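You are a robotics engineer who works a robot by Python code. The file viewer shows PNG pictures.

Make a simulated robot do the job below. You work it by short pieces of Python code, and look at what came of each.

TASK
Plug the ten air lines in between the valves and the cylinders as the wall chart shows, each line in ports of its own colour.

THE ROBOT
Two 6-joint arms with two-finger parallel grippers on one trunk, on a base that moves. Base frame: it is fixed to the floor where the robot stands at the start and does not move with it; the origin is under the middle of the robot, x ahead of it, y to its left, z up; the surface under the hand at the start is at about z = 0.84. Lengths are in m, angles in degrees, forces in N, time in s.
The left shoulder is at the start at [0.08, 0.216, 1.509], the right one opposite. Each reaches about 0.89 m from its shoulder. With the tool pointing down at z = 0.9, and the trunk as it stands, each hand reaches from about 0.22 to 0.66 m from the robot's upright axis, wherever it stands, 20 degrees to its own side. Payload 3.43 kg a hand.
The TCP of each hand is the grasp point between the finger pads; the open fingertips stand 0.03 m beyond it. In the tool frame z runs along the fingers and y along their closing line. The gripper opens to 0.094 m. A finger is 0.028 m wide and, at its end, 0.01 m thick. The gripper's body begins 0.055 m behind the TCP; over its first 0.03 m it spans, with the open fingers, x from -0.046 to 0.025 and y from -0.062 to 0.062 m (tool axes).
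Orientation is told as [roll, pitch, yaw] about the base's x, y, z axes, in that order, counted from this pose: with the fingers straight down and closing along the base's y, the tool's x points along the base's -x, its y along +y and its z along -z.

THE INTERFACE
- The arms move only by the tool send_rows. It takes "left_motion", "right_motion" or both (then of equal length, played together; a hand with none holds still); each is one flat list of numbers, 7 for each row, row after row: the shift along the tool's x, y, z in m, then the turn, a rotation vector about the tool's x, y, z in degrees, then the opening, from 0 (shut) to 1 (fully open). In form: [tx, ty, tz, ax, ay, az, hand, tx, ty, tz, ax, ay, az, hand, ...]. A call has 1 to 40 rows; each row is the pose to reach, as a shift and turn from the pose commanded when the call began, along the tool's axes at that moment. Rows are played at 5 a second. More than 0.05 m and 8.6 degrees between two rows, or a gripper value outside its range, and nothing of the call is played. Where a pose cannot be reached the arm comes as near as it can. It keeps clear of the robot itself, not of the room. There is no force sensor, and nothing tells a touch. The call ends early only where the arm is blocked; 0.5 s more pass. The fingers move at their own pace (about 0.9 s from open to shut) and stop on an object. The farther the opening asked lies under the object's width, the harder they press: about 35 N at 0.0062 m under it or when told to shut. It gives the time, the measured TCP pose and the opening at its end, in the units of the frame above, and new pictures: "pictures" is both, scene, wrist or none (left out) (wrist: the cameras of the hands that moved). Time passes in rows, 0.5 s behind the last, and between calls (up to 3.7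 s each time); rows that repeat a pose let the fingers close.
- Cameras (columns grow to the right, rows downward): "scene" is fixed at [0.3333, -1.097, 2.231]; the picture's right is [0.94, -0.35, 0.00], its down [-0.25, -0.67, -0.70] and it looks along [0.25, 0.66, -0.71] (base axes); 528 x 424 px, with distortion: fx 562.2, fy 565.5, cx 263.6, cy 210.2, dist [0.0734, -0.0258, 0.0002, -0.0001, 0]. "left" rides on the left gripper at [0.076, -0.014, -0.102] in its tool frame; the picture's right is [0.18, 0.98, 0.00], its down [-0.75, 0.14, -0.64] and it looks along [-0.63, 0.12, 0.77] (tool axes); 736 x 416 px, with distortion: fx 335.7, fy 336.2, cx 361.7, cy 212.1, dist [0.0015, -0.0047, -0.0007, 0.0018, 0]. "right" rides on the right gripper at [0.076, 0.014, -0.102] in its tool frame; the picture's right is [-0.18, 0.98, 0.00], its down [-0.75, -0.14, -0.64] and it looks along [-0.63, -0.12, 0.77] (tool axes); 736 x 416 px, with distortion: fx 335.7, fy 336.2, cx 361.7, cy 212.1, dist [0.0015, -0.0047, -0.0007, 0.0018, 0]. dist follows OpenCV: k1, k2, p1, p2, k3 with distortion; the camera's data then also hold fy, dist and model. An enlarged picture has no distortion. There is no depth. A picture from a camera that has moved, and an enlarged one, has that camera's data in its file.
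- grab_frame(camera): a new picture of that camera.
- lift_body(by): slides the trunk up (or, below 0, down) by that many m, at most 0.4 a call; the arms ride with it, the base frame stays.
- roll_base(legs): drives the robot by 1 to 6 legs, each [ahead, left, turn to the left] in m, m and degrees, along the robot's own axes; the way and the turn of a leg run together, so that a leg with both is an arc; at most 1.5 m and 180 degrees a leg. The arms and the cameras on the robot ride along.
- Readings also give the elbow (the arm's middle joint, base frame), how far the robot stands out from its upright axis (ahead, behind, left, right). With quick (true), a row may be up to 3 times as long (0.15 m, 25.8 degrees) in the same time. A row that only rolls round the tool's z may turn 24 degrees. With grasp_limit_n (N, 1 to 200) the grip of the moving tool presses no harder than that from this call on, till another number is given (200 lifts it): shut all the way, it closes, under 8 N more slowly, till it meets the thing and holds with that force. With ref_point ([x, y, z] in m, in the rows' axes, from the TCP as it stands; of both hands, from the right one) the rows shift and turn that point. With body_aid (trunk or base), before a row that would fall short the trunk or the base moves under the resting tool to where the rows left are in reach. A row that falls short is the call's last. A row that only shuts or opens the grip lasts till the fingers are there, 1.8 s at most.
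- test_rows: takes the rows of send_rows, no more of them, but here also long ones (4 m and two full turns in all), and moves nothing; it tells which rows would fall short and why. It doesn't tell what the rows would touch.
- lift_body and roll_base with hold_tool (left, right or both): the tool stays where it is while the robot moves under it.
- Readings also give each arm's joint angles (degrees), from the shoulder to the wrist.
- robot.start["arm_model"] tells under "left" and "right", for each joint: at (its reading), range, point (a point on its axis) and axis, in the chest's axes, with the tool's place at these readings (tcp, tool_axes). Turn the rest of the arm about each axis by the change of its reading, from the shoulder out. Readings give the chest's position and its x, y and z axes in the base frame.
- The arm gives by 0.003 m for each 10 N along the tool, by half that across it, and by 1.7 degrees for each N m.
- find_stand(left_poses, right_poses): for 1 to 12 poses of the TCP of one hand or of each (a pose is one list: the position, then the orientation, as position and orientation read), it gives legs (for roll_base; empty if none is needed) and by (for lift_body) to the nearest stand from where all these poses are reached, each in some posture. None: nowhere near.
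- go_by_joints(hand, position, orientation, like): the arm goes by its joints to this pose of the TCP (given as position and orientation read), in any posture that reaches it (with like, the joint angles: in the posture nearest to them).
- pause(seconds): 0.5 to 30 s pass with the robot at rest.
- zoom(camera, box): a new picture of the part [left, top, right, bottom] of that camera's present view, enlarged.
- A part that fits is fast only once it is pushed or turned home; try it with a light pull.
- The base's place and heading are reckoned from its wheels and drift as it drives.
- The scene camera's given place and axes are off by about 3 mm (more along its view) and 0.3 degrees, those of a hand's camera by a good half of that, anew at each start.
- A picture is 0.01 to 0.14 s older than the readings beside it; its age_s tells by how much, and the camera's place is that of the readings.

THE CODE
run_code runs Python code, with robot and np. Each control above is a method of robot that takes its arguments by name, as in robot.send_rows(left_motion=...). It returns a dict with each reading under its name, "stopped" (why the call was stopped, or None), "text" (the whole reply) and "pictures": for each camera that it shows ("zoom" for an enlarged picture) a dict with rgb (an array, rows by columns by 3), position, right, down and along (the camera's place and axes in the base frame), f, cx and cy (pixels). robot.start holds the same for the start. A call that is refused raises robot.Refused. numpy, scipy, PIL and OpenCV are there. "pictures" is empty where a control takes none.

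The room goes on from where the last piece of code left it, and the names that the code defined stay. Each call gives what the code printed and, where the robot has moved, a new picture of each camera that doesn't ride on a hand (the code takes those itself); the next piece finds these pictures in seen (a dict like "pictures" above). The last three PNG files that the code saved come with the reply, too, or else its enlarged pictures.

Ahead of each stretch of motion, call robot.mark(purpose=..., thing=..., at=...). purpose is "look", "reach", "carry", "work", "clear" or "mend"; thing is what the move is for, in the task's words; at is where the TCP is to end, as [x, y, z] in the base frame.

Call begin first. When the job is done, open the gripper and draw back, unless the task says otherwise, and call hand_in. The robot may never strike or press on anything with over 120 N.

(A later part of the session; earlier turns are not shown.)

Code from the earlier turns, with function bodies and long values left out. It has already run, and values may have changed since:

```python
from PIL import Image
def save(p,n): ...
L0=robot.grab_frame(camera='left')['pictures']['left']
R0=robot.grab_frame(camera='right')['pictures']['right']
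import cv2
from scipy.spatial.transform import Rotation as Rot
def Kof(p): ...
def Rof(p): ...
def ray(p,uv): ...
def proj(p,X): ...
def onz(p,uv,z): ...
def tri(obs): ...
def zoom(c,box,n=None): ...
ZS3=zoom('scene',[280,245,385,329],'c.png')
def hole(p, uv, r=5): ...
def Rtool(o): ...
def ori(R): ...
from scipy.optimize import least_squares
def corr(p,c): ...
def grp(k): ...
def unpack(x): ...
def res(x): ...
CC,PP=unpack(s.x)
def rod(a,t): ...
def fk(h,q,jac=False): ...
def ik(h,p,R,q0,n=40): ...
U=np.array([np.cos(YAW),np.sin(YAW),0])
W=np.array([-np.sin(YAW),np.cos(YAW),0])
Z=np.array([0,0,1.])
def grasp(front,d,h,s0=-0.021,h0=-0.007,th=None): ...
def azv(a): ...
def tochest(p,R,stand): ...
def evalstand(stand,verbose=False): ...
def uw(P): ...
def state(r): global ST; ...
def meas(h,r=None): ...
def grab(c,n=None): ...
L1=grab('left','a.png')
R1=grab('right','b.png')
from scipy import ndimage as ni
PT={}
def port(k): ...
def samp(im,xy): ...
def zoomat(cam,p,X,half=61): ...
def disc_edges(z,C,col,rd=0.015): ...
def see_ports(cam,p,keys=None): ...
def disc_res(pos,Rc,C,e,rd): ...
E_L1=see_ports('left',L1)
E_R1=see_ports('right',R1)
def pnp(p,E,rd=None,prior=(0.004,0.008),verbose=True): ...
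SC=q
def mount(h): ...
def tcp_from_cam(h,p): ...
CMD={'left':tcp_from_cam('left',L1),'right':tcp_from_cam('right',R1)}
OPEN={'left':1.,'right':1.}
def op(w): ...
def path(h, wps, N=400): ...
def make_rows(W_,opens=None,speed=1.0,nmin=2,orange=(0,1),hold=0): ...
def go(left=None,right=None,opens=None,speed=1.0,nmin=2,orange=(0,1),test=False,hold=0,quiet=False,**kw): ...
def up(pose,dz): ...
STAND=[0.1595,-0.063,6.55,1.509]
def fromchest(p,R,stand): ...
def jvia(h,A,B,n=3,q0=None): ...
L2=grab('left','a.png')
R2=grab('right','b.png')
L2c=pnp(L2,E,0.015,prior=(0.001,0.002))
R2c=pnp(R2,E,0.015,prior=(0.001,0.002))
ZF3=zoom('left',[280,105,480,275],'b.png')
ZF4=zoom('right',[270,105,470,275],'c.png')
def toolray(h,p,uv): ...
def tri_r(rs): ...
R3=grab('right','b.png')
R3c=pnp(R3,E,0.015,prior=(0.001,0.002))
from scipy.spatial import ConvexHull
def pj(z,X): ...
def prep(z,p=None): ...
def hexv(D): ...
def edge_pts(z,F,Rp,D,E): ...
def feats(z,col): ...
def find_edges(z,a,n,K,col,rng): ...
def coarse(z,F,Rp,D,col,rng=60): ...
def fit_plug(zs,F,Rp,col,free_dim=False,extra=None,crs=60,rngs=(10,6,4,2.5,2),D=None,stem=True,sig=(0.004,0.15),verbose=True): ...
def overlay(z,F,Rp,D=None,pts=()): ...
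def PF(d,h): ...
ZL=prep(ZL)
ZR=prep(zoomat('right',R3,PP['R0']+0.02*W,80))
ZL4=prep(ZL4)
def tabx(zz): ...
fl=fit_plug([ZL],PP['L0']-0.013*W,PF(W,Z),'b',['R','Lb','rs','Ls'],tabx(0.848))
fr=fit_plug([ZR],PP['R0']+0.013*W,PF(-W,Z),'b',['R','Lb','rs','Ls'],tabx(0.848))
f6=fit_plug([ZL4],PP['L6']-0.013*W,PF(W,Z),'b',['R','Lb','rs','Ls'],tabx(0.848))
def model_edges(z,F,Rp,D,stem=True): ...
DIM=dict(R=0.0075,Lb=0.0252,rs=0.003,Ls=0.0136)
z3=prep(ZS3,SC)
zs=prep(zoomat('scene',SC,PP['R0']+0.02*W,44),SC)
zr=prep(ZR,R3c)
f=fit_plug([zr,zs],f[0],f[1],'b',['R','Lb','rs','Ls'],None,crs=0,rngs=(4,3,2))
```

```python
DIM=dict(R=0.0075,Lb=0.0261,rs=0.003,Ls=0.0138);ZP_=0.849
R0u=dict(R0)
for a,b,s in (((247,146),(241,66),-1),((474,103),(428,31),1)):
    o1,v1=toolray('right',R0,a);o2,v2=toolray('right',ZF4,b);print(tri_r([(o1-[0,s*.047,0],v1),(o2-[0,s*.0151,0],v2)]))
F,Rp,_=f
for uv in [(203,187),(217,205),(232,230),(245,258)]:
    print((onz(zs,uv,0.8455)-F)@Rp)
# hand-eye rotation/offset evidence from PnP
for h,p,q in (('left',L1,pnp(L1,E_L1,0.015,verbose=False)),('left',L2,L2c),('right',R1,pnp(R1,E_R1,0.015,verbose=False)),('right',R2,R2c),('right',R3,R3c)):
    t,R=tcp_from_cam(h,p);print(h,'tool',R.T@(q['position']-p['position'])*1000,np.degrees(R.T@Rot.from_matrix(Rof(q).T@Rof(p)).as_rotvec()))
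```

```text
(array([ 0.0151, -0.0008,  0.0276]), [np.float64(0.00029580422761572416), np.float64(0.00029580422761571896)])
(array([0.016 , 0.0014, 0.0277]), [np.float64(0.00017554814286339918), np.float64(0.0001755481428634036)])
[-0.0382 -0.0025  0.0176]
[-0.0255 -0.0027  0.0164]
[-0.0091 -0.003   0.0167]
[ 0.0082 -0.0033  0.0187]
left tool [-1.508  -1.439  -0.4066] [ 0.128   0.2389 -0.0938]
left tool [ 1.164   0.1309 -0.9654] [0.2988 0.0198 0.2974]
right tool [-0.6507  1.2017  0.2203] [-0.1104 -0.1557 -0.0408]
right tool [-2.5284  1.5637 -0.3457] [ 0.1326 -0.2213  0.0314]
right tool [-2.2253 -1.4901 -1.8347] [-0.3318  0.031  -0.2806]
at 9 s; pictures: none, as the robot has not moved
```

```python
TH=np.radians(50);S0_=-0.023
def rv(v): return Rot.from_rotvec(np.radians(v)).as_matrix()
CMD['left']=(CMD['left'][0]+[.0017,-.002,-.0009],rv([.05,.04,.03])@CMD['left'][1])
CMD['right']=(CMD['right'][0]+[.0013,-.00045,.0001],rv([.15,.1,-.07])@CMD['right'][1])
MC={'left':np.array([-.0006,-.001,0]),'right':np.array([-.0015,-.0003,0])}
def camC(h,pose=None):
    p,R=CMD[h] if pose is None else pose;m,Rm=mount(h);Rc=Rm@R.T
    c=dict(position=p+R@(m+MC[h]),right=Rc[0],down=Rc[1],along=Rc[2],f=335.7,fy=336.2,cx=361.7,cy=212.1,dist=L0['dist']);return c
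for h,z,a,b in (('left',ZF3,(436,71),(253,38)),('right',ZF4,(241,66),(428,31))):
    for uv in (a,b):
        o,v=toolray(h,z,uv);o=o+MC[h];print(h,o+v*(0.0278-o[2])/v[2])
def measure_plug(h,F,d,col,n=None,half=70):
    c=camC(h);z=prep(zoomat(h,c,F-0.008*d,half),c)
    ex=lambda F,R:np.r_[(F[2]-ZP_)/1.5e-3,R[2,0]/0.02,R[2,2]/0.03]
    F,Rp,_=fit_plug([z],F,PF(d,Z),col,None,ex,crs=80,rngs=(14,10,6,4,2.5,2))
    if n: Image.fromarray(overlay(z,F,Rp)).save(n)
    print(h,'plug',F,'d',Rp[:,0],'h',Rp[:,1]);d=Rp[:,0]*[1,1,0]
    return F,d/np.linalg.norm(d)
Fl,dl=measure_plug('left',PP['L0']-0.013*W,W,'b');Fr,dr=measure_plug('right',PP['R0']+0.013*W,-W,'b')
def gpose(F,d,clear=0.001,side=0.):
    p,R=grasp(F,d,Z,S0_,-0.0065+clear);return p+side*U,R
r=go(left=gpose(Fl,dl,0.018),right=gpose(Fr,dr,0.018,0.0015),opens=dict(left=op(0.022),right=op(0.018)),speed=0.5)
Fl,dl=measure_plug('left',Fl,dl,'b','a.png');Fr,dr=measure_plug('right',Fr,dr,'b','b.png')
zoom('scene',[235,255,323,326],'c.png');
```

```text
left [0.014  0.0161 0.0278]
left [ 0.0142 -0.0158  0.0278]
right [ 0.0138 -0.0162  0.0278]
right [0.0142 0.0162 0.0278]
fit n [198] of [229] rms 0.22 
left plug [0.6618 0.3315 0.8477] d [-0.1116  0.9937  0.0042] h [ 0.0115 -0.0029  0.9999]
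fit n [227] of [228] rms 0.21 
right plug [ 0.724  -0.2244  0.8491] d [ 0.1097 -0.9938  0.0173] h [-0.0079  0.0165  0.9998]
left n 2 err [ 0.9 -1.3 -0.7] [-0.   0.1  0.2] open 0.0217 J [-5.6, 18.0, 0.0, 79.9, -40.4, -99.6, -90.9]
right n 2 err [-0.5  1.3 -0.6] [-0.2 -0.2  0.1] open 0.0181 J [-18.6, 22.2, 0.0, 73.9, -39.7, -106.6, -79.3]
fit n [196] of [258] rms 0.17 
left plug [0.6617 0.3329 0.849 ] d [-0.1101  0.9939  0.0023] h [ 0.0181 -0.0003  0.9998]
fit n [162] of [257] rms 0.19 
right plug [ 0.7236 -0.2251  0.8489] d [ 0.1096 -0.9939  0.0097] h [-0.0085  0.0089  0.9999]
at 10 s; pictures: scene, a.png, b.png, c.png
```

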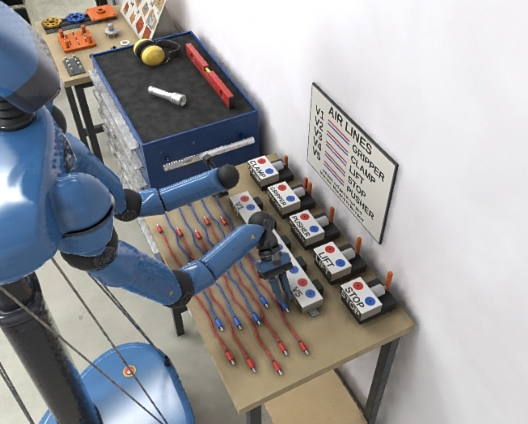

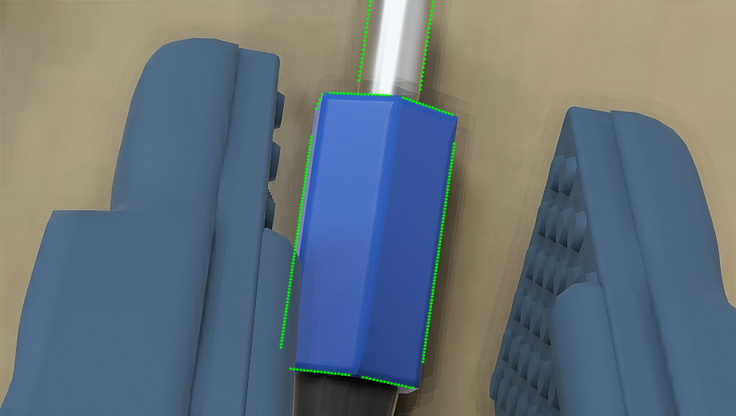

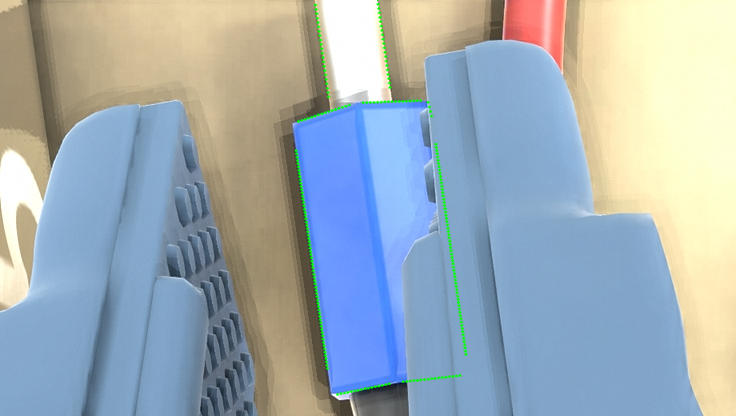

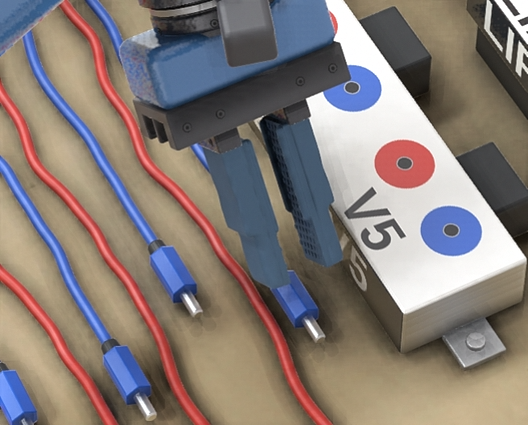

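```python
r=go(left=[gpose(Fl,dl,0.0075),gpose(Fl,dl,0.001)],right=[gpose(Fr,dr,0.0075,0.0015),gpose(Fr,dr,0.001,0.0033)],nmin=4)
def plug_views(h,c,F,d,half=61):
    return [prep(zoomat(h,c,F-0.013*d,half+10),c),prep(zoomat(h,c,F+0.005*d,half),c)]
def measure_plug(h,F,d,col,n=None,crs=80):
    c=camC(h);zs=plug_views(h,c,F,d)
    ex=lambda F,R:np.r_[(F[2]-ZP_)/1.5e-3,R[2,0]/0.02,R[2,2]/0.03]
    F,Rp,_=fit_plug(zs,F,PF(d,Z),col,None,ex,crs=crs,rngs=(14,10,6,4,2.5,2))
    if n: Image.fromarray(np.vstack([overlay(z,F,Rp) for z in zs[::-1]])).save(n)
    print(h,'plug',F,'d',Rp[:,0],'h',Rp[:,1]);d=Rp[:,0]*[1,1,0]
    return F,d/np.linalg.norm(d)
Fl2,dl2=measure_plug('left',Fl,dl,'b','a.png');Fr2,dr2=measure_plug('right',Fr,dr,'b','b.png')
print(Fl2-Fl,Fr2-Fr)
zoom('scene',[235,255,323,326],'c.png');
```

```text
left n 4 err [-0.7  0.1 -1. ] [ 0.  -0.1  0.1] open 0.0217 J [-5.3, 18.0, 0.0, 77.0, -40.2, -97.2, -89.2]
right n 4 err [-1.3  2.   0.7] [-0.2 -0.   0.1] open 0.0187 J [-18.5, 22.5, 0.0, 70.3, -39.2, -104.3, -77.4]
fit n [219, 140] of [275, 314] rms 0.19 
left plug [0.6623 0.3318 0.8486] d [-0.1105  0.9939  0.0063] h [ 0.0035 -0.0059  1.    ]
fit n [193, 163] of [277, 314] rms 0.34 
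right plug [ 0.7255 -0.2252  0.847 ] d [ 0.1077 -0.9942  0.0078] h [-0.0416  0.0034  0.9991]
[ 0.0006 -0.0011 -0.0004] [ 0.002  -0.0001 -0.0019]
at 11 s; pictures: scene, a.png, b.png, c.png
```

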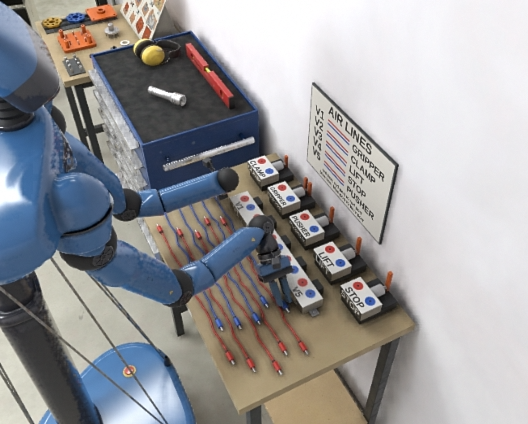

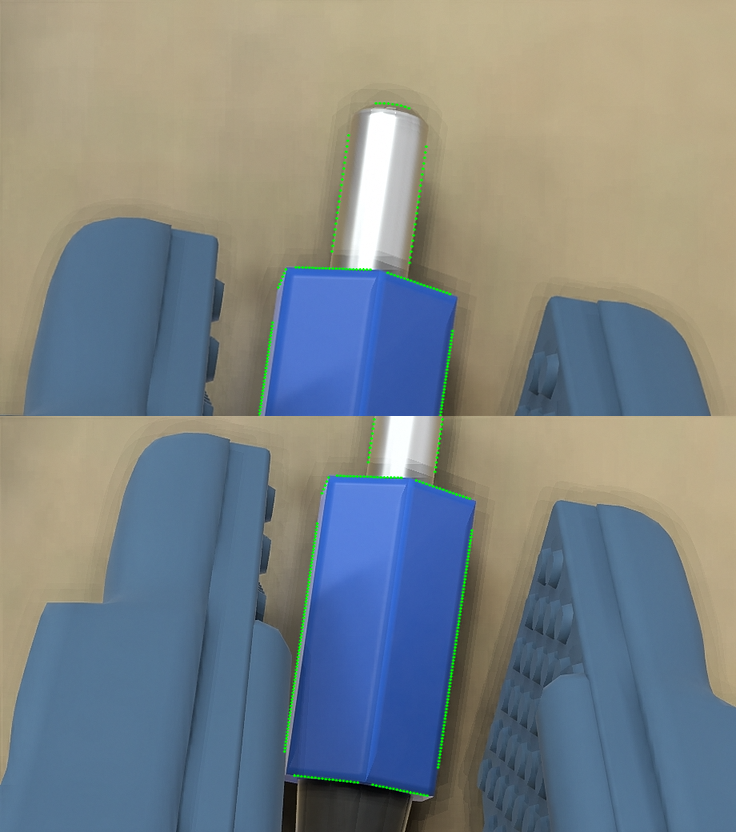

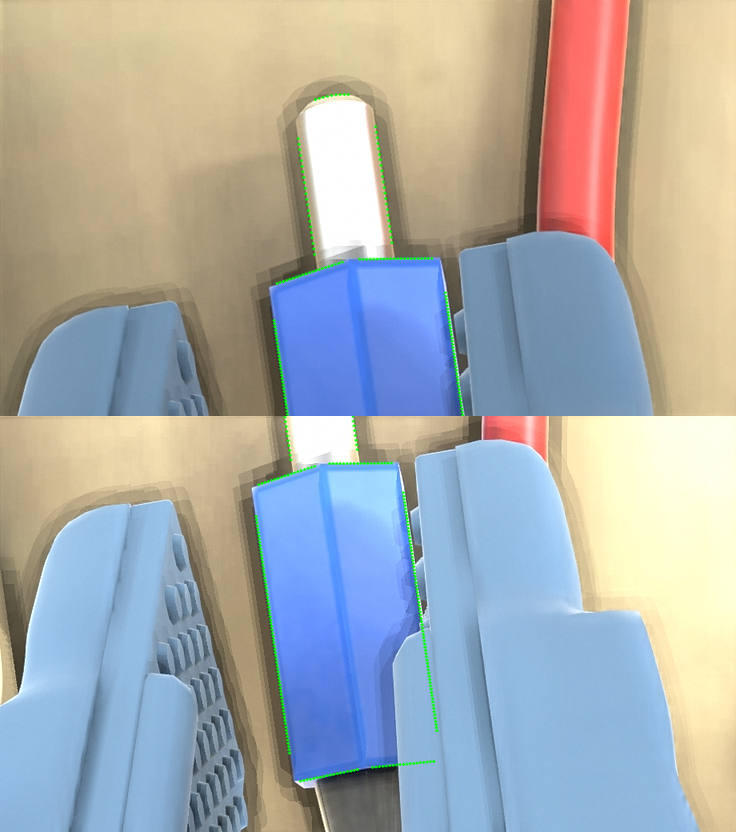

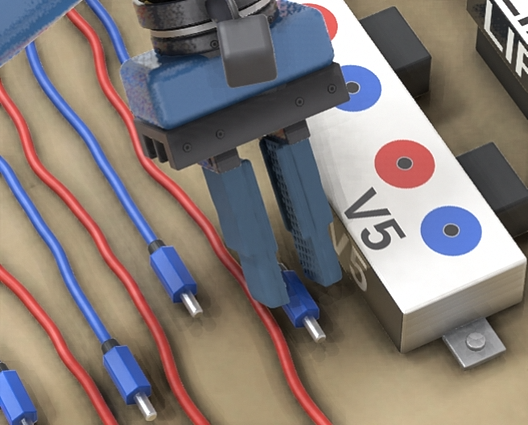

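```python
def grip(**w):
    args={h+'_motion':[0,0,0,0,0,0,op(v)] for h,v in w.items()}
    r=state(robot.send_rows(**args))
    for h,v in w.items(): OPEN[h]=op(v);print(h,'open',r[h+'_opening'],'err',((meas(h)[0]-CMD[h][0])*1000).round(1))
    return r
r=grip(left=0,right=0)
HOLD={}
def nominal_hold():
    p,R=grasp(np.zeros(3),W,Z,S0_,-0.0055);return R.T@(-p),R.T@PF(W,Z)
def measure_hold(h,col,n=None,crs=50,init=None):
    c=camC(h,(np.zeros(3),np.eye(3)));F,Rp=init or HOLD.get(h) or nominal_hold()
    zs=plug_views(h,c,F,Rp[:,0])
    ex=lambda F,R:np.r_[F[1]/1e-3,R[1,0]/0.02,R[1,1]/0.03]
    F,Rp,_=fit_plug(zs,F,Rp,col,None,ex,crs=crs,rngs=(14,10,6,4,2.5,2))
    if n: Image.fromarray(np.vstack([overlay(z,F,Rp) for z in zs[::-1]])).save(n)
    HOLD[h]=(F,Rp);F0,R0_=nominal_hold()
    print(h,'held: offset s,h,side mm',((F-F0)@R0_*1000).round(2),'theta',np.degrees(np.arctan2(Rp[0,0],Rp[2,0])).round(2),'yaw',np.degrees(Rp[1,0]).round(2),'roll',np.degrees(Rp[1,1]).round(2),'tip',(F+Rp[:,0]*0.014).round(4))
    return F,Rp
measure_hold('left','b','a.png');measure_hold('right','b','b.png');
zoom('scene',[235,255,323,326],'c.png');
```

```text
left open 0.0135 err [-1.  -0.1 -1.1]
right open 0.0136 err [-1.7  1.8  0.8]
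fit n [153, 109] of [276, 314] rms 0.22 
left held: offset s,h,side mm [-0.83 -0.27  0.2 ] theta 50.49 yaw -0.03 roll -1.24 tip [0.0171 0.0002 0.0492]
fit n [150, 132] of [275, 314] rms 0.23 
right held: offset s,h,side mm [ 0.29 -1.76 -0.62] theta 50.9 yaw -1.08 roll -1.15 tip [ 0.0171 -0.0009  0.0509]
at 12 s; pictures: scene, a.png, b.png, c.png
```

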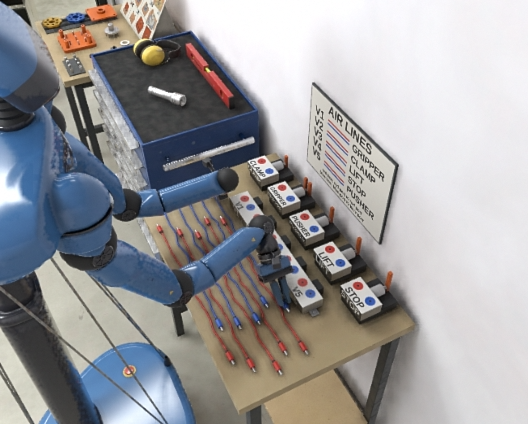

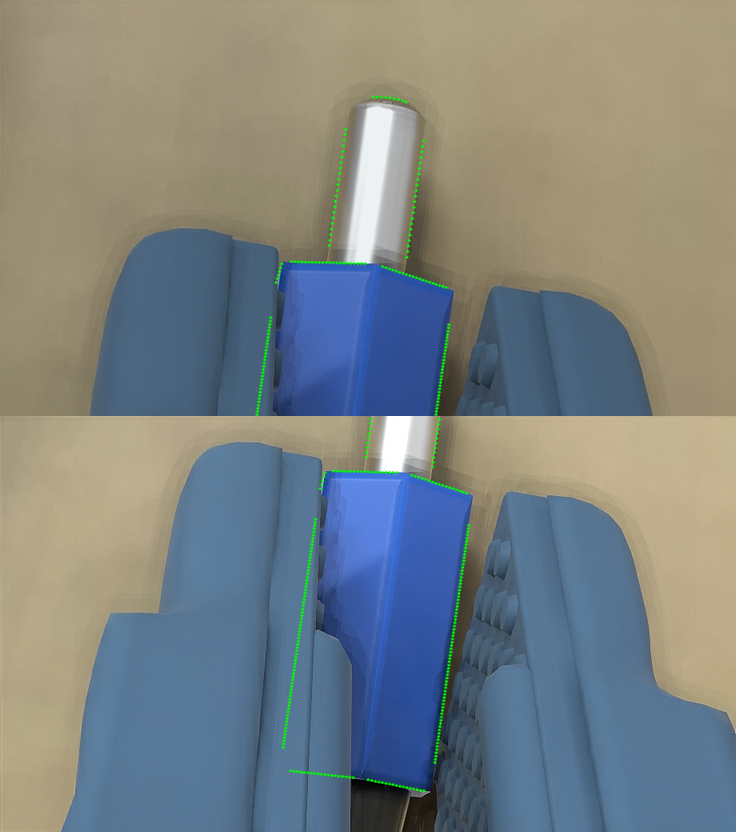

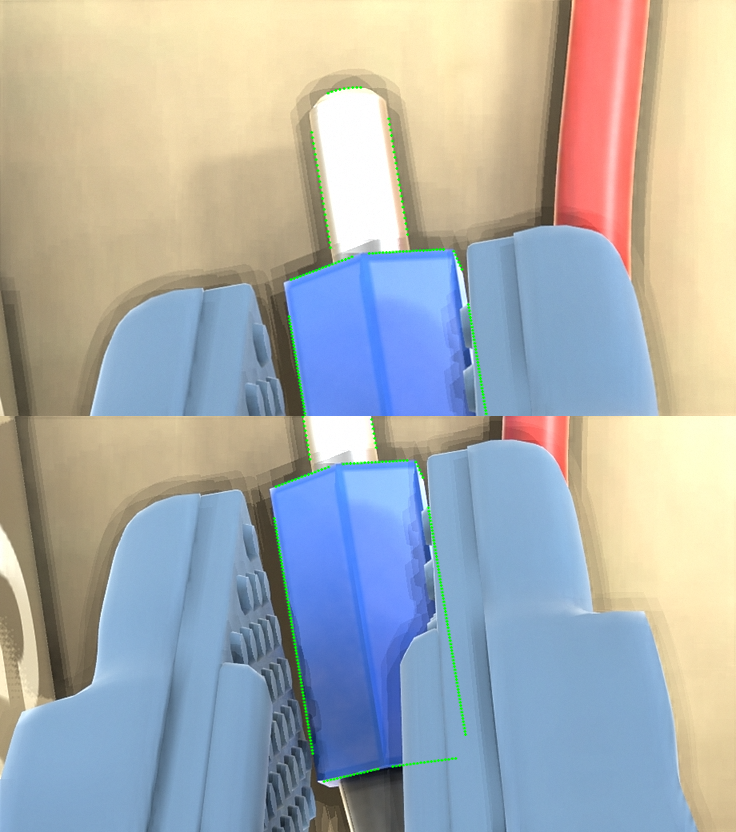

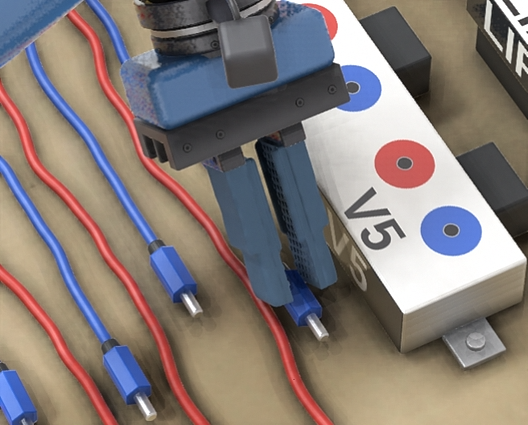

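```python
def plug_now(h,pose=None):
    p,R=CMD[h] if pose is None else pose;F,Rp=HOLD[h];return p+R@F,R@Rp
def tcp_for(h,F,Rp):
    Fh,Rh=HOLD[h];R=Rp@Rh.T;return F-R@Fh,R
def ins_pose(h,k,az,gap,off=np.zeros(3)):
    return tcp_for(h,port(k)+Z*(0.014+gap)+off,PF(-Z,azv(az)))
def slerp(Ra,Rb,t): return Ra@Rot.from_rotvec(t*Rot.from_matrix(Ra.T@Rb).as_rotvec()).as_matrix()
def carry_wps(T,gap=0.12):
    out={};A={h:plug_now(h) for h in T};mid=0.5*(A['left'][0]+A['right'][0])
    for h,(k,az) in T.items():
        Fa,Ra=A[h];Fb=port(k)+Z*(0.014+gap);Rb=PF(-Z,azv(az));inw=(mid-Fa)/np.linalg.norm(mid-Fa)
        w=[(Fa+0.04*Z+0.006*inw,slerp(Ra,Rb,0.04))]
        F2=Fa+(Fb-Fa)*0.3;F2[2]=Fb[2]-0.02;w.append((F2,slerp(Ra,Rb,0.42)))
        F3=Fa+(Fb-Fa)*0.7;F3[2]=Fb[2]+0.01;w.append((F3,slerp(Ra,Rb,0.82)))
        w.append((Fb,Rb));out[h]=[tcp_for(h,*x) for x in w]
    for i in range(4):
        col=[plug_now(h,out[h][i]) for h in T];col=[F-0.034*R[:,0] for F,R in col]
        wr=[out[h][i][0]-0.205*out[h][i][1][:,2] for h in T]
        print('collars',np.linalg.norm(col[0]-col[1]).round(3),'wrists',np.linalg.norm(wr[0]-wr[1]).round(3),[ (lambda s:(round(s[1],3),round(s[2])))(ik(h,*tochest(*out[h][i],STAND),ST[h+'_joint angles'])) for h in T])
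    return out
T=dict(left=('PUSHERb',55),right=('V5b',-30))
col=[plug_now(h) for h in T];print(np.linalg.norm((col[0][0]-0.034*col[0][1][:,0])-(col[1][0]-0.034*col[1][1][:,0])))
w=carry_wps(T)
robot.mark(purpose='carry',thing='blue air line from V5 to PUSHER',at=[float(x) for x in w['left'][-1][0]])
r=go(**w,speed=0.8)
grab('left','a.png');grab('right','b.png');zoom('scene',[190,120,400,330],'c.png');
```

```text
0.4929493926013319
collars 0.481 wrists 0.245 [(np.float64(0.0), 11), (np.float64(0.0), 5)]
collars 0.4 wrists 0.397 [(np.float64(0.0), -8), (np.float64(0.0), -5)]
collars 0.299 wrists 0.501 [(np.float64(0.0), 14), (np.float64(0.0), 13)]
collars 0.232 wrists 0.478 [(np.float64(0.0), 40), (np.float64(0.0), 31)]
rows 25 left hand would fall short: row 7, 8, 9, 10, 11, 12, 13, 14, 15, 16, 17, 18, 19 (row 7: joint 5 at its end (1 is at the shoulder); short by 0.016 m and 3.0 degrees; another posture of the arm reaches the last pose; with body_aid the robot looks for a place from which the rows are in reach)
right hand would fall short: row 6, 7, 8, 9, 10, 11, 12, 13, 14 (row 6: joint 5 at its end (1 is at the shoulder); short by 0.008 m and 2.0 degrees; another posture of the arm reaches the last pose; with body_aid the robot looks for a place from which the rows are in reach)
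Traceback (most recent call last):
  File "code28", line 26, in <module>
    r=go(**w,speed=0.8)
  File "code16", line 44, in go
    raise RuntimeError('not reachable')
RuntimeError: not reachable
at 12 s; pictures: scene
```

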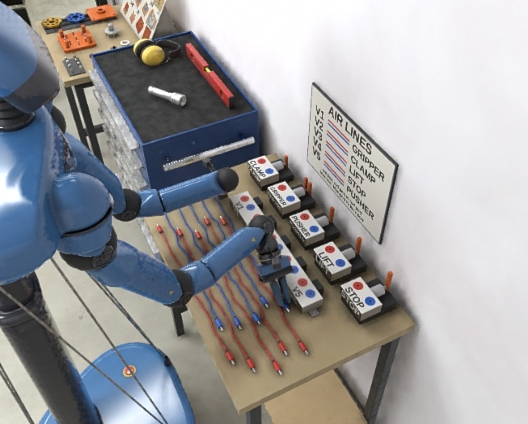

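```python
def qof(h,pose,q0=None): return ik(h,*tochest(*pose,STAND),ST[h+'_joint angles'] if q0 is None else q0)
def carry_wps(T,gap=0.12,fr=((0.25,0.35,0.7),(0.62,0.72,1.0)),bulge=None):
    out={};A={h:plug_now(h) for h in T};mid=0.5*(A['left'][0]+A['right'][0])
    for h,(k,az) in T.items():
        Fa,Ra=A[h];Fb=port(k)+Z*(0.014+gap);Rb=PF(-Z,azv(az));inw=(mid-Fa)/np.linalg.norm(mid-Fa)
        P1=tcp_for(h,Fa+0.035*Z+0.006*inw,Ra);PB=tcp_for(h,Fb,Rb);qa=qof(h,P1)[0];qb=qof(h,PB,qa)[0];w=[P1]
        for a,b,c in fr:
            R=fromchest(*fk(h,qa+(qb-qa)*b),STAND)[1];F=Fa+(Fb-Fa)*a;F[2]=Fa[2]+0.035+(Fb[2]-Fa[2]-0.035)*c
            w.append((F-R@HOLD[h][0],R))
        out[h]=w+[PB]
    for i in range(len(fr)+2):
        col=[plug_now(h,out[h][i]) for h in T];col=[F-0.034*R[:,0] for F,R in col]
        wr=[out[h][i][0]-0.205*out[h][i][1][:,2] for h in T]
        print('collars',np.linalg.norm(col[0]-col[1]).round(3),'wrists',np.linalg.norm(wr[0]-wr[1]).round(3),[ (lambda s:(float(round(s[1],3)),round(s[2])))(qof(h,out[h][i])) for h in T])
    return out
w=carry_wps(T)
r=go(**w,speed=0.8)
grab('left','a.png');grab('right','b.png');zoom('scene',[190,120,400,330],'c.png');
```

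```text
collars 0.481 wrists 0.223 [(0.0, 13), (0.0, 6)]
collars 0.411 wrists 0.348 [(0.0, 1), (0.0, -3)]
collars 0.312 wrists 0.451 [(0.0, 12), (0.0, 8)]
collars 0.232 wrists 0.478 [(0.0, 40), (0.0, 31)]
rows 26 right hand would fall short: row 7, 8, 9, 10, 11, 12, 13, 14 (row 7: joint 5 at its end (1 is at the shoulder); short by 0.008 m and 3.0 degrees; another posture of the arm reaches the last pose; with body_aid the robot looks for a place from which the rows are in reach)
Traceback (most recent call last):
  File "code29", line 18, in <module>
    r=go(**w,speed=0.8)
  File "code16", line 44, in go
    raise RuntimeError('not reachable')
RuntimeError: not reachable
at 12 s; pictures: scene
```

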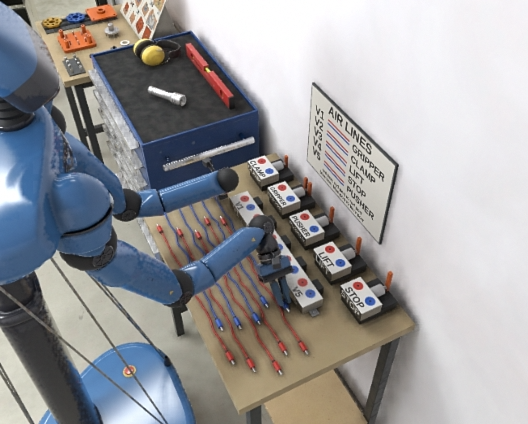

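```python
def relax(h,pose,lim=-106,Fh=None):
    p,R=pose;Fh=np.zeros(3) if Fh is None else Fh;F=p+R@Fh
    for _ in range(6):
        q=qof(h,(p,R))[0]
        if q[5]>lim-0.5: break
        q[5]=lim;R=fromchest(*fk(h,q),STAND)[1];p=F-R@Fh
    return p,R
def carry_wps(T,gap=0.12,fr=((0.25,0.33,0.6),(0.62,0.7,0.95)),lift=0.035):
    out={};A={h:plug_now(h) for h in T};mid=0.5*(A['left'][0]+A['right'][0])
    for h,(k,az) in T.items():
        Fa,Ra=A[h];Fb=port(k)+Z*(0.014+gap);Rb=PF(-Z,azv(az));inw=(mid-Fa)/np.linalg.norm(mid-Fa)
        P1=relax(h,tcp_for(h,Fa+lift*Z+0.006*inw,Ra),-109,HOLD[h][0]);PB=tcp_for(h,Fb,Rb);qa=qof(h,P1)[0];qb=qof(h,PB,qa)[0];w=[P1]
        for a,b,c in fr:
            R=fromchest(*fk(h,qa+(qb-qa)*b),STAND)[1];F=Fa+(Fb-Fa)*a;F[2]=Fa[2]+lift+(Fb[2]-Fa[2]-lift)*c
            w.append(relax(h,(F-R@HOLD[h][0],R),-104,HOLD[h][0]))
        out[h]=w+[PB]
    for i in range(len(fr)+2):
        col=[plug_now(h,out[h][i]) for h in T];col=[F-0.034*R[:,0] for F,R in col]
        wr=[out[h][i][0]-0.205*out[h][i][1][:,2] for h in T]
        print('collars',np.linalg.norm(col[0]-col[1]).round(3),'wrists',np.linalg.norm(wr[0]-wr[1]).round(3),[ (lambda s:(float(round(s[1],3)),round(s[2])))(qof(h,out[h][i])) for h in T])
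    return out
w=carry_wps(T)
r=go(**w,speed=0.8)
grab('left','a.png');grab('right','b.png');zoom('scene',[190,120,400,330],'c.png');
```

```text
collars 0.481 wrists 0.223 [(0.0, 13), (0.0, 6)]
collars 0.409 wrists 0.338 [(0.0, 11), (0.0, 11)]
collars 0.31 wrists 0.442 [(0.0, 13), (0.0, 11)]
collars 0.232 wrists 0.478 [(0.0, 40), (0.0, 31)]
left n 27 err [-0.7 -0.7  1. ] [-0.4 -0.2  0. ] open 0.0135 J [-9.7, 40.0, 0.0, 71.4, 35.9, -74.6, -44.6]
right n 27 err [0.3 1.2 0.1] [-0.1 -0.  -0. ] open 0.0135 J [15.4, 11.1, 0.0, 112.7, 33.5, -83.9, -34.9]
at 18 s; pictures: scene, a.png, b.png, c.png
```

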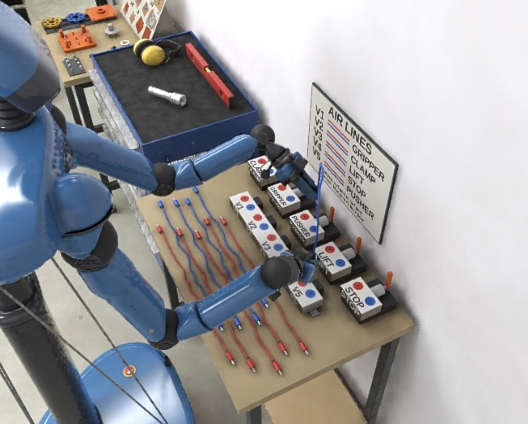

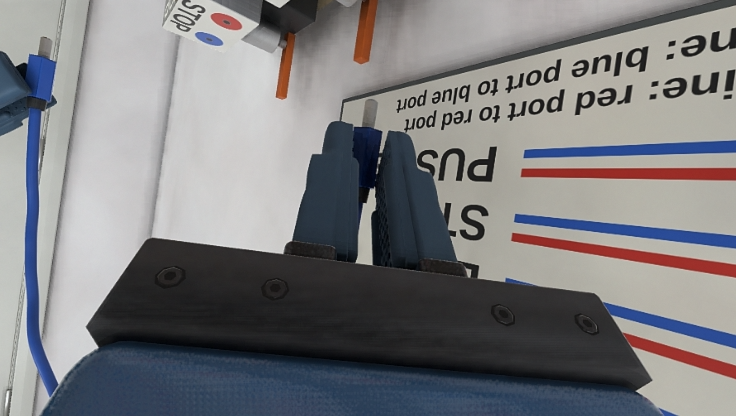

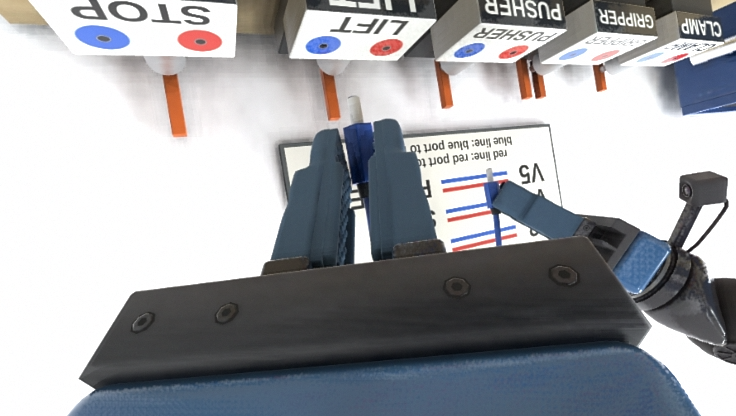

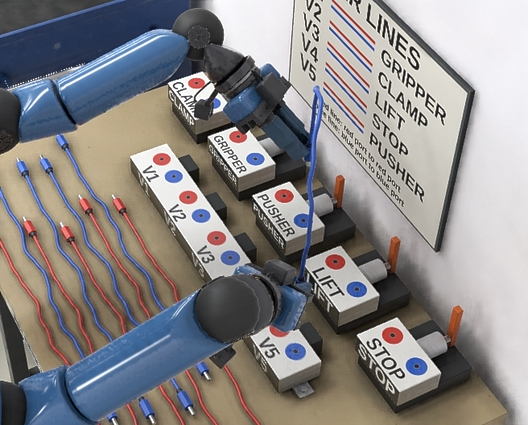

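```python
za=zoomat('right',camC('right'),plug_now('left')[0]+0.01*Z,61);save(za,'a.png')
zb=zoomat('left',camC('left'),plug_now('right')[0]+0.01*Z,100);save(zb,'b.png')
z=zoom('right',[560,130,736,400],'c.png')
measure_hold('left','b');measure_hold('right','b');
```

```text
fit n [69, 74] of [273, 311] rms 0.23 
left held: offset s,h,side mm [ 2.9  -1.42  0.44] theta 52.8 yaw 0.13 roll 0.67 tip [0.0196 0.0005 0.052 ]
fit n [138, 119] of [275, 312] rms 0.33 
right held: offset s,h,side mm [ 0.29 -1.73 -0.74] theta 51.32 yaw -1.52 roll -0.42 tip [ 0.0172 -0.0011  0.0508]
at 18 s; pictures: a.png, b.png, c.png
```

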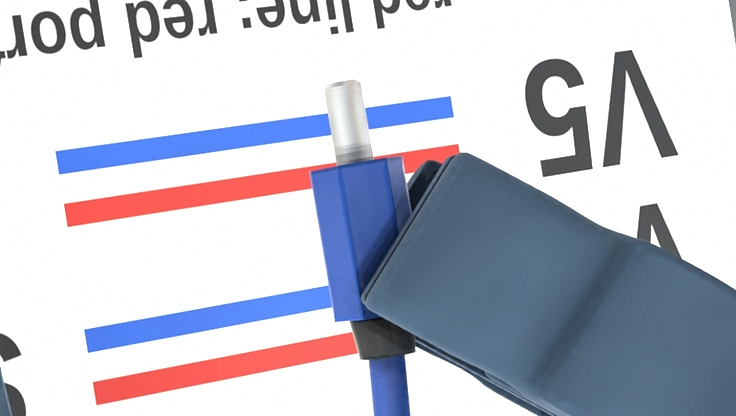

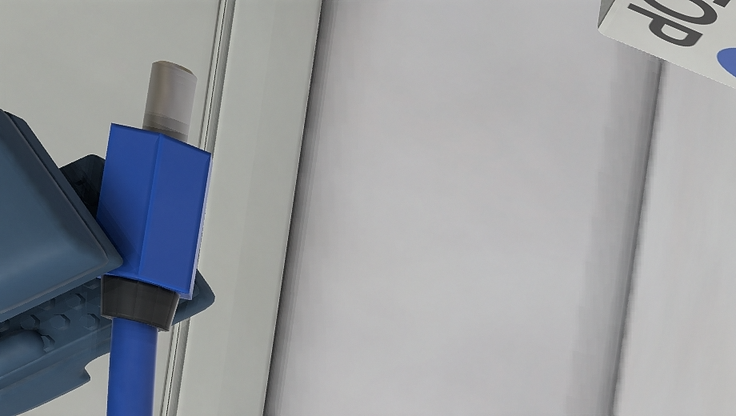

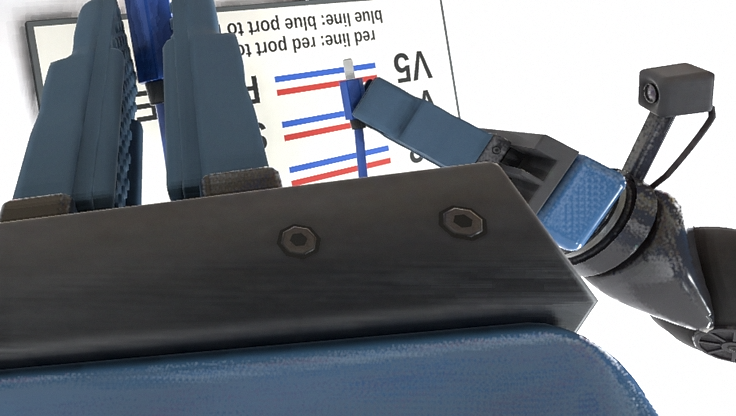

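```python
F0,R0_=nominal_hold()
HOLD['left']=(F0+R0_@np.array([-.00083,-.00027,-.0002*np.sign(R0_[1,2])*-1]),R0_)
measure_hold('left','b',crs=0)
def snap(h):
    # plug is held by flats: no yaw or roll in the fingers
    F,Rp=HOLD[h];th=np.arctan2(Rp[0,0],Rp[2,0]);d=np.array([np.sin(th),0,np.cos(th)]);hh=np.array([np.cos(th),0,-np.sin(th)]);tip=F+0.014*Rp[:,0]
    HOLD[h]=(tip-0.014*d,PF(d,hh))
snap('left');snap('right')
r=go(**{h:ins_pose(h,k,az,0.005) for h,(k,az) in T.items()},speed=0.6)
L4=grab('left','a.png');R4=grab('right','b.png');zoom('scene',[230,150,380,320],'c.png');
```

```text
fit n [114, 122] of [275, 313] rms 0.29 
left held: offset s,h,side mm [-0.81 -0.19  0.29] theta 51.38 yaw 0.27 roll -0.57 tip [0.0173 0.0004 0.0489]
left n 7 err [-0.4 -1.6 -0.7] [0.1 0.2 0.1] open 0.0135 J [-10.0, 36.9, 0.0, 55.8, 40.2, -58.6, -55.8]
right n 7 err [-0.7  2.4 -1.8] [ 0.2 -0.1  0. ] open 0.0135 J [15.4, 5.6, 0.0, 97.8, 37.3, -67.0, -48.7]
at 21 s; pictures: scene, a.png, b.png, c.png
```

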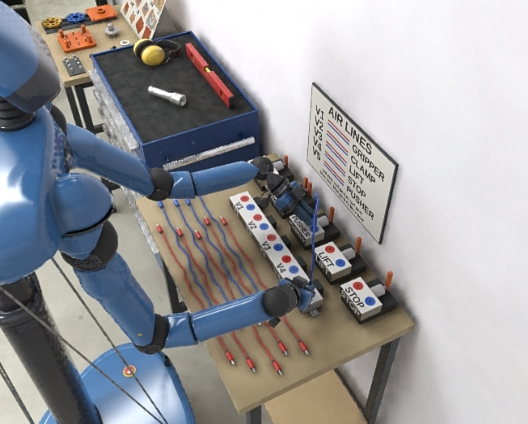

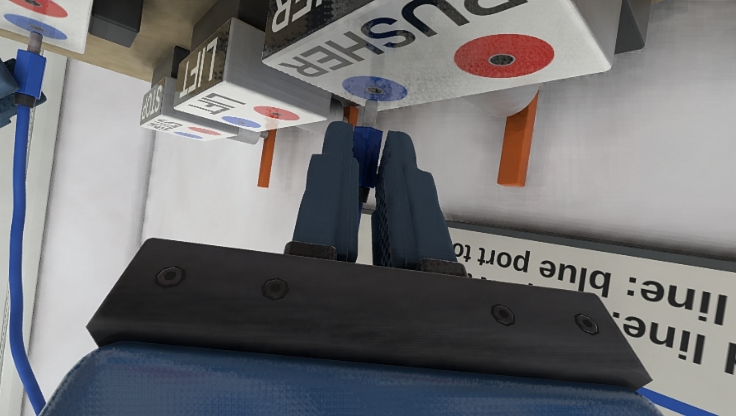

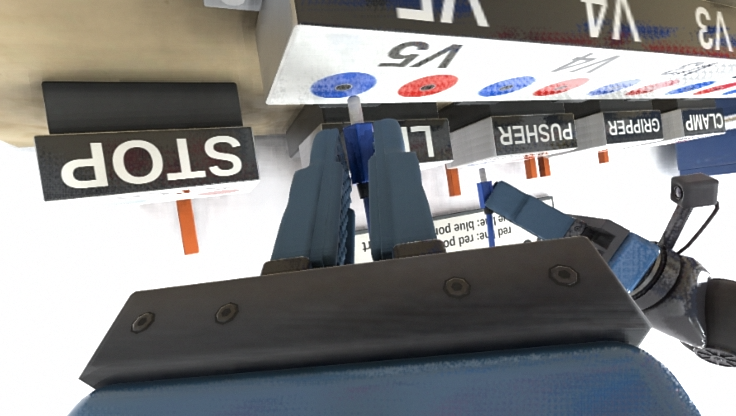

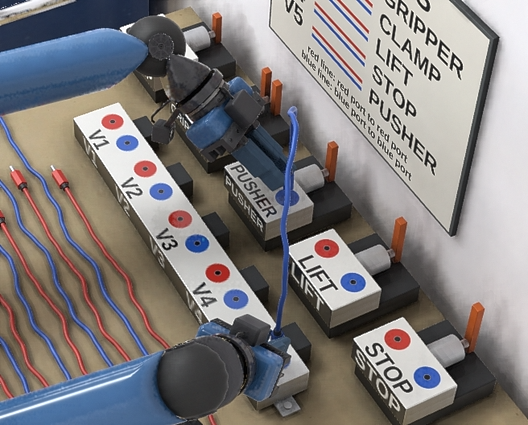

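```python
def disc_edges(z,C,col,rd=0.015,rng=(14,6,3)):
    # edge points of a port disc, searched along the normals of its predicted outline
    z=prep(z);im=ni.gaussian_filter(np.asarray(z['rgb']).astype(float),(0.8,0.8,0))
    f=(im[...,0]-im[...,1]) if col=='r' else (im[...,2]-0.7*im[...,0]-0.3*im[...,1]);H,Wd=f.shape
    a=np.linspace(0,2*np.pi,160,endpoint=False);P=pj(z,C+rd*np.c_[np.cos(a),np.sin(a),0*a])
    m=np.zeros(f.shape,np.uint8);cv2.fillPoly(m,[np.round(P).astype(np.int32)],1)
    if m.sum()<200: return None
    from scipy.signal import fftconvolve
    ring=cv2.dilate(m,np.ones((11,11),np.uint8))-m;inner=m-cv2.erode(m,np.ones((11,11),np.uint8),borderValue=1);Tm=inner/inner.sum()-ring/ring.sum()
    c=fftconvolve(np.clip(f,0,70),Tm[::-1,::-1],mode='full');dist=np.linalg.norm(C-z['position']);R_=int(min(110,max(15,(0.006/dist+0.004)*z['f'])))
    w=c[H-1-R_:H+R_,Wd-1-R_:Wd+R_];iy,ix=np.unravel_index(w.argmax(),w.shape);P=P+[ix-R_,iy-R_]
    cen=P.mean(0)
    for rg in rng:
        tg=np.roll(P,-1,0)-np.roll(P,1,0);tg/=np.linalg.norm(tg,axis=1)[:,None];n=np.c_[tg[:,1],-tg[:,0]];n*=np.sign(np.sum(n*(P-P.mean(0)),1))[:,None]
        ts=np.arange(-rg-4,rg+4.01,0.5);xy=P[:,None]+ts[None,:,None]*n[:,None];ok=(xy.min((1,2))>0)&(xy[...,0].max(1)<Wd-1)&(xy[...,1].max(1)<H-1)
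        pf=samp(f,xy);g=pf[:,6:-10]-pf[:,10:-6];t=ts[8:-8];i=np.clip(g.argmax(1),1,len(t)-2);r=np.arange(len(P))
        y0,y1,y2=g[r,i-1],g[r,i],g[r,i+1];off=t[i]+0.5*np.clip(0.5*(y0-y2)/(y0-2*y1+y2-1e-9),-1,1)
        Q=P+off[:,None]*n;out=np.stack([samp(im[...,k],Q+3.5*n) for k in range(3)],1)
        ok&=(y1>12)&(out.min(1)>85)&(out.max(1)-out.min(1)<28)
        if ok.sum()<30: return None
        def rs(x): return np.sum((Q-(P+x[:2]+(P-P.mean(0))@x[2:].reshape(2,2)))*n,1)[ok]
        x=least_squares(lambda x:np.r_[rs(x),x[2:]*10],np.zeros(6),loss='cauchy',f_scale=max(1,rg/5)).x;e=rs(x);P=P+x[:2]+(P-P.mean(0))@x[2:].reshape(2,2)
    Q=Q[ok][np.abs(e)<1.5]
    if len(Q)<30: return None
    return np.c_[(Q[:,0]-z['cx'])/z['f'],(Q[:,1]-z['cy'])/z['f'],np.ones(len(Q))]
def see_ports(cam,p,keys=None,maxd=0.45):
    out={};Wd,H=(528,424) if cam=='scene' else (736,416)
    for k in (keys or PT):
        X=port(k);v=X-p['position'];dep=v@p['along']
        if dep<0.05 or (cam!='scene' and (np.linalg.norm(v)>maxd or -v[2]/np.linalg.norm(v)<0.13)): continue
        uv=proj(p,X)[0]
        if not(5<uv[0]<Wd-5 and 5<uv[1]<H-5): continue
        e=disc_edges(prep(zoomat(cam,p,X,44 if cam=='scene' else 61),p),X,k[-1])
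        if e is not None: out[k]=e
    return out
CAM={}
for h in T:
    c=camC(h);E=see_ports(h,c);print({k:len(v) for k,v in E.items()});CAM[h]=pnp(c,E,0.015,prior=(0.002,0.003))
save(zoomat('left',CAM['left'],port('PUSHERb')+0.01*Z),'a.png');save(zoomat('right',CAM['right'],port('V5b')+0.01*Z),'b.png');save(zoomat('left',CAM['left'],port('V5b')+0.02*Z,90),'c.png')
```

```text
{'V5b': 153, 'PUSHERr': 160, 'PUSHERb': 155, 'LIFTr': 160, 'LIFTb': 160, 'STOPr': 160}
dpos [-0.0001 -0.0009  0.0008] drot(base) [0.2015 0.3024 0.1307] rd 0.015
{'V5b': 0.26, 'PUSHERr': 0.45, 'PUSHERb': 0.41, 'LIFTr': 0.39, 'LIFTb': 0.22, 'STOPr': 0.15}
{'V2b': 160, 'V3r': 117, 'V3b': 74, 'V4r': 84, 'V4b': 160, 'V5r': 158, 'V5b': 154}
dpos [ 0.0002  0.0039 -0.0012] drot(base) [ 0.2687 -0.1783  0.0594] rd 0.015
{'V2b': 0.1, 'V3r': 0.2, 'V3b': 0.45, 'V4r': 0.15, 'V4b': 0.25, 'V5r': 0.21, 'V5b': 0.3}
at 21 s; pictures: a.png, b.png, c.png
```

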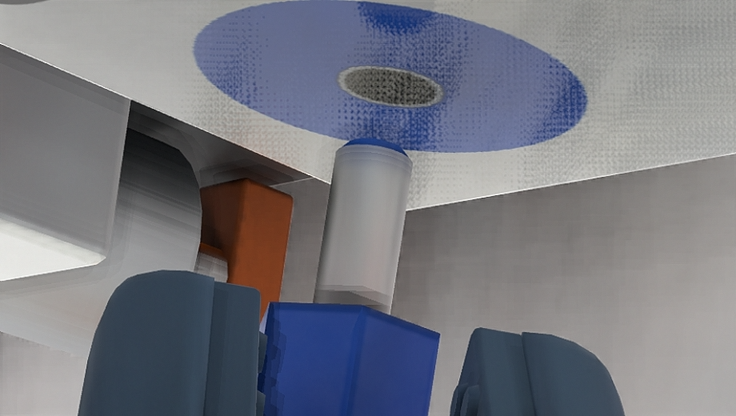

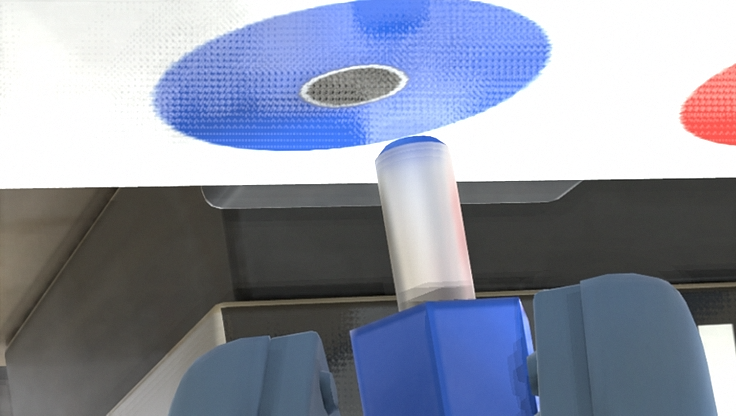

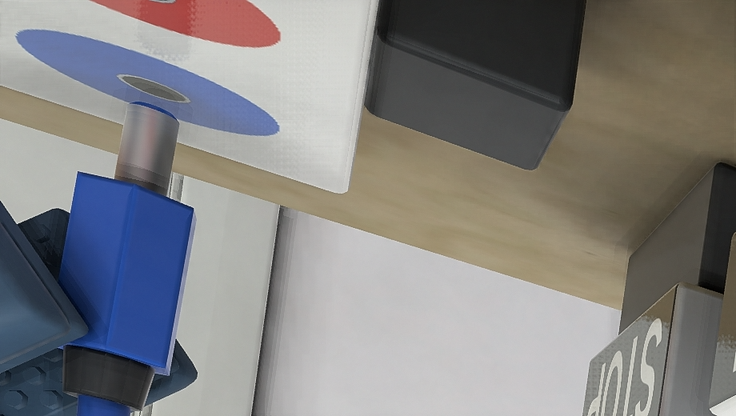

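```python
def tool_of_cam(h,c):
    m,Rm=mount(h);R=Rof(c).T@Rm;return np.array(c['position'])-R@(m+MC[h]),R
OTH=dict(left='right',right='left')
def locate(h,k,col,both=True,n=None,stem=True,crs=0):
    pose=tool_of_cam(h,CAM[h]);F,Rp=plug_now(h,pose);zs=plug_views(h,CAM[h],F,Rp[:,0]);R=pose[1]
    if both:
        o=OTH[h];uv=proj(CAM[o],F)[0]
        if 0<uv[0]<736 and 0<uv[1]<416 and (F-CAM[o]['position'])@CAM[o]['along']>0.05: zs.append(prep(zoomat(o,CAM[o],F-0.006*Rp[:,0],61 if 130<uv[0]<600 else 85),CAM[o]))
    ex=lambda F,Q:np.r_[R[:,1]@Q[:,0]/0.005,R[:,1]@Q[:,1]/0.01]
    F,Rp,_=fit_plug(zs,F,Rp,col,None,ex,crs=crs,rngs=(12,8,5,3,2),stem=stem)
    tip=F+0.014*Rp[:,0];e=tip-port(k);a=Rp[:,1]*[1,1,0];a/=np.linalg.norm(a);s=np.cross(Z,a)
    print(h,k,'tip-port mm: toward hand %.2f side %.2f up %.2f'%(e@a*1e3,e@s*1e3,e[2]*1e3),'tilt toward hand %.1f side %.1f'%(np.degrees(Rp[:,0]@a),np.degrees(Rp[:,0]@s)))
    if n:
        ims=[overlay(z,F,Rp,pts=[port(k)]) for z in zs[1:]];Image.fromarray(np.vstack(ims)).save(n)
    return F,Rp,pose
for h,(k,az) in T.items():
    locate(h,k,'b',False)
LOC={h:locate(h,k,'b',True,h+'.png') for h,(k,az) in T.items()}
```

```text
fit n [120, 123] of [277, 315] rms 0.27 
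left PUSHERb tip-port mm: toward hand -0.32 side 0.22 up 4.89 tilt toward hand -0.8 side -0.5
fit n [147, 132] of [274, 313] rms 0.39 
right V5b tip-port mm: toward hand -3.20 side -3.34 up 4.52 tilt toward hand -0.4 side 1.1
fit n [120, 125, 121] of [278, 316, 173] rms 0.36 
left PUSHERb tip-port mm: toward hand -0.12 side 0.25 up 5.10 tilt toward hand -1.7 side -0.6
fit n [146, 132, 167] of [274, 313, 205] rms 0.41 
right V5b tip-port mm: toward hand -2.87 side -3.40 up 4.71 tilt toward hand -1.1 side 1.1
at 21 s; pictures: left.png, right.png
```

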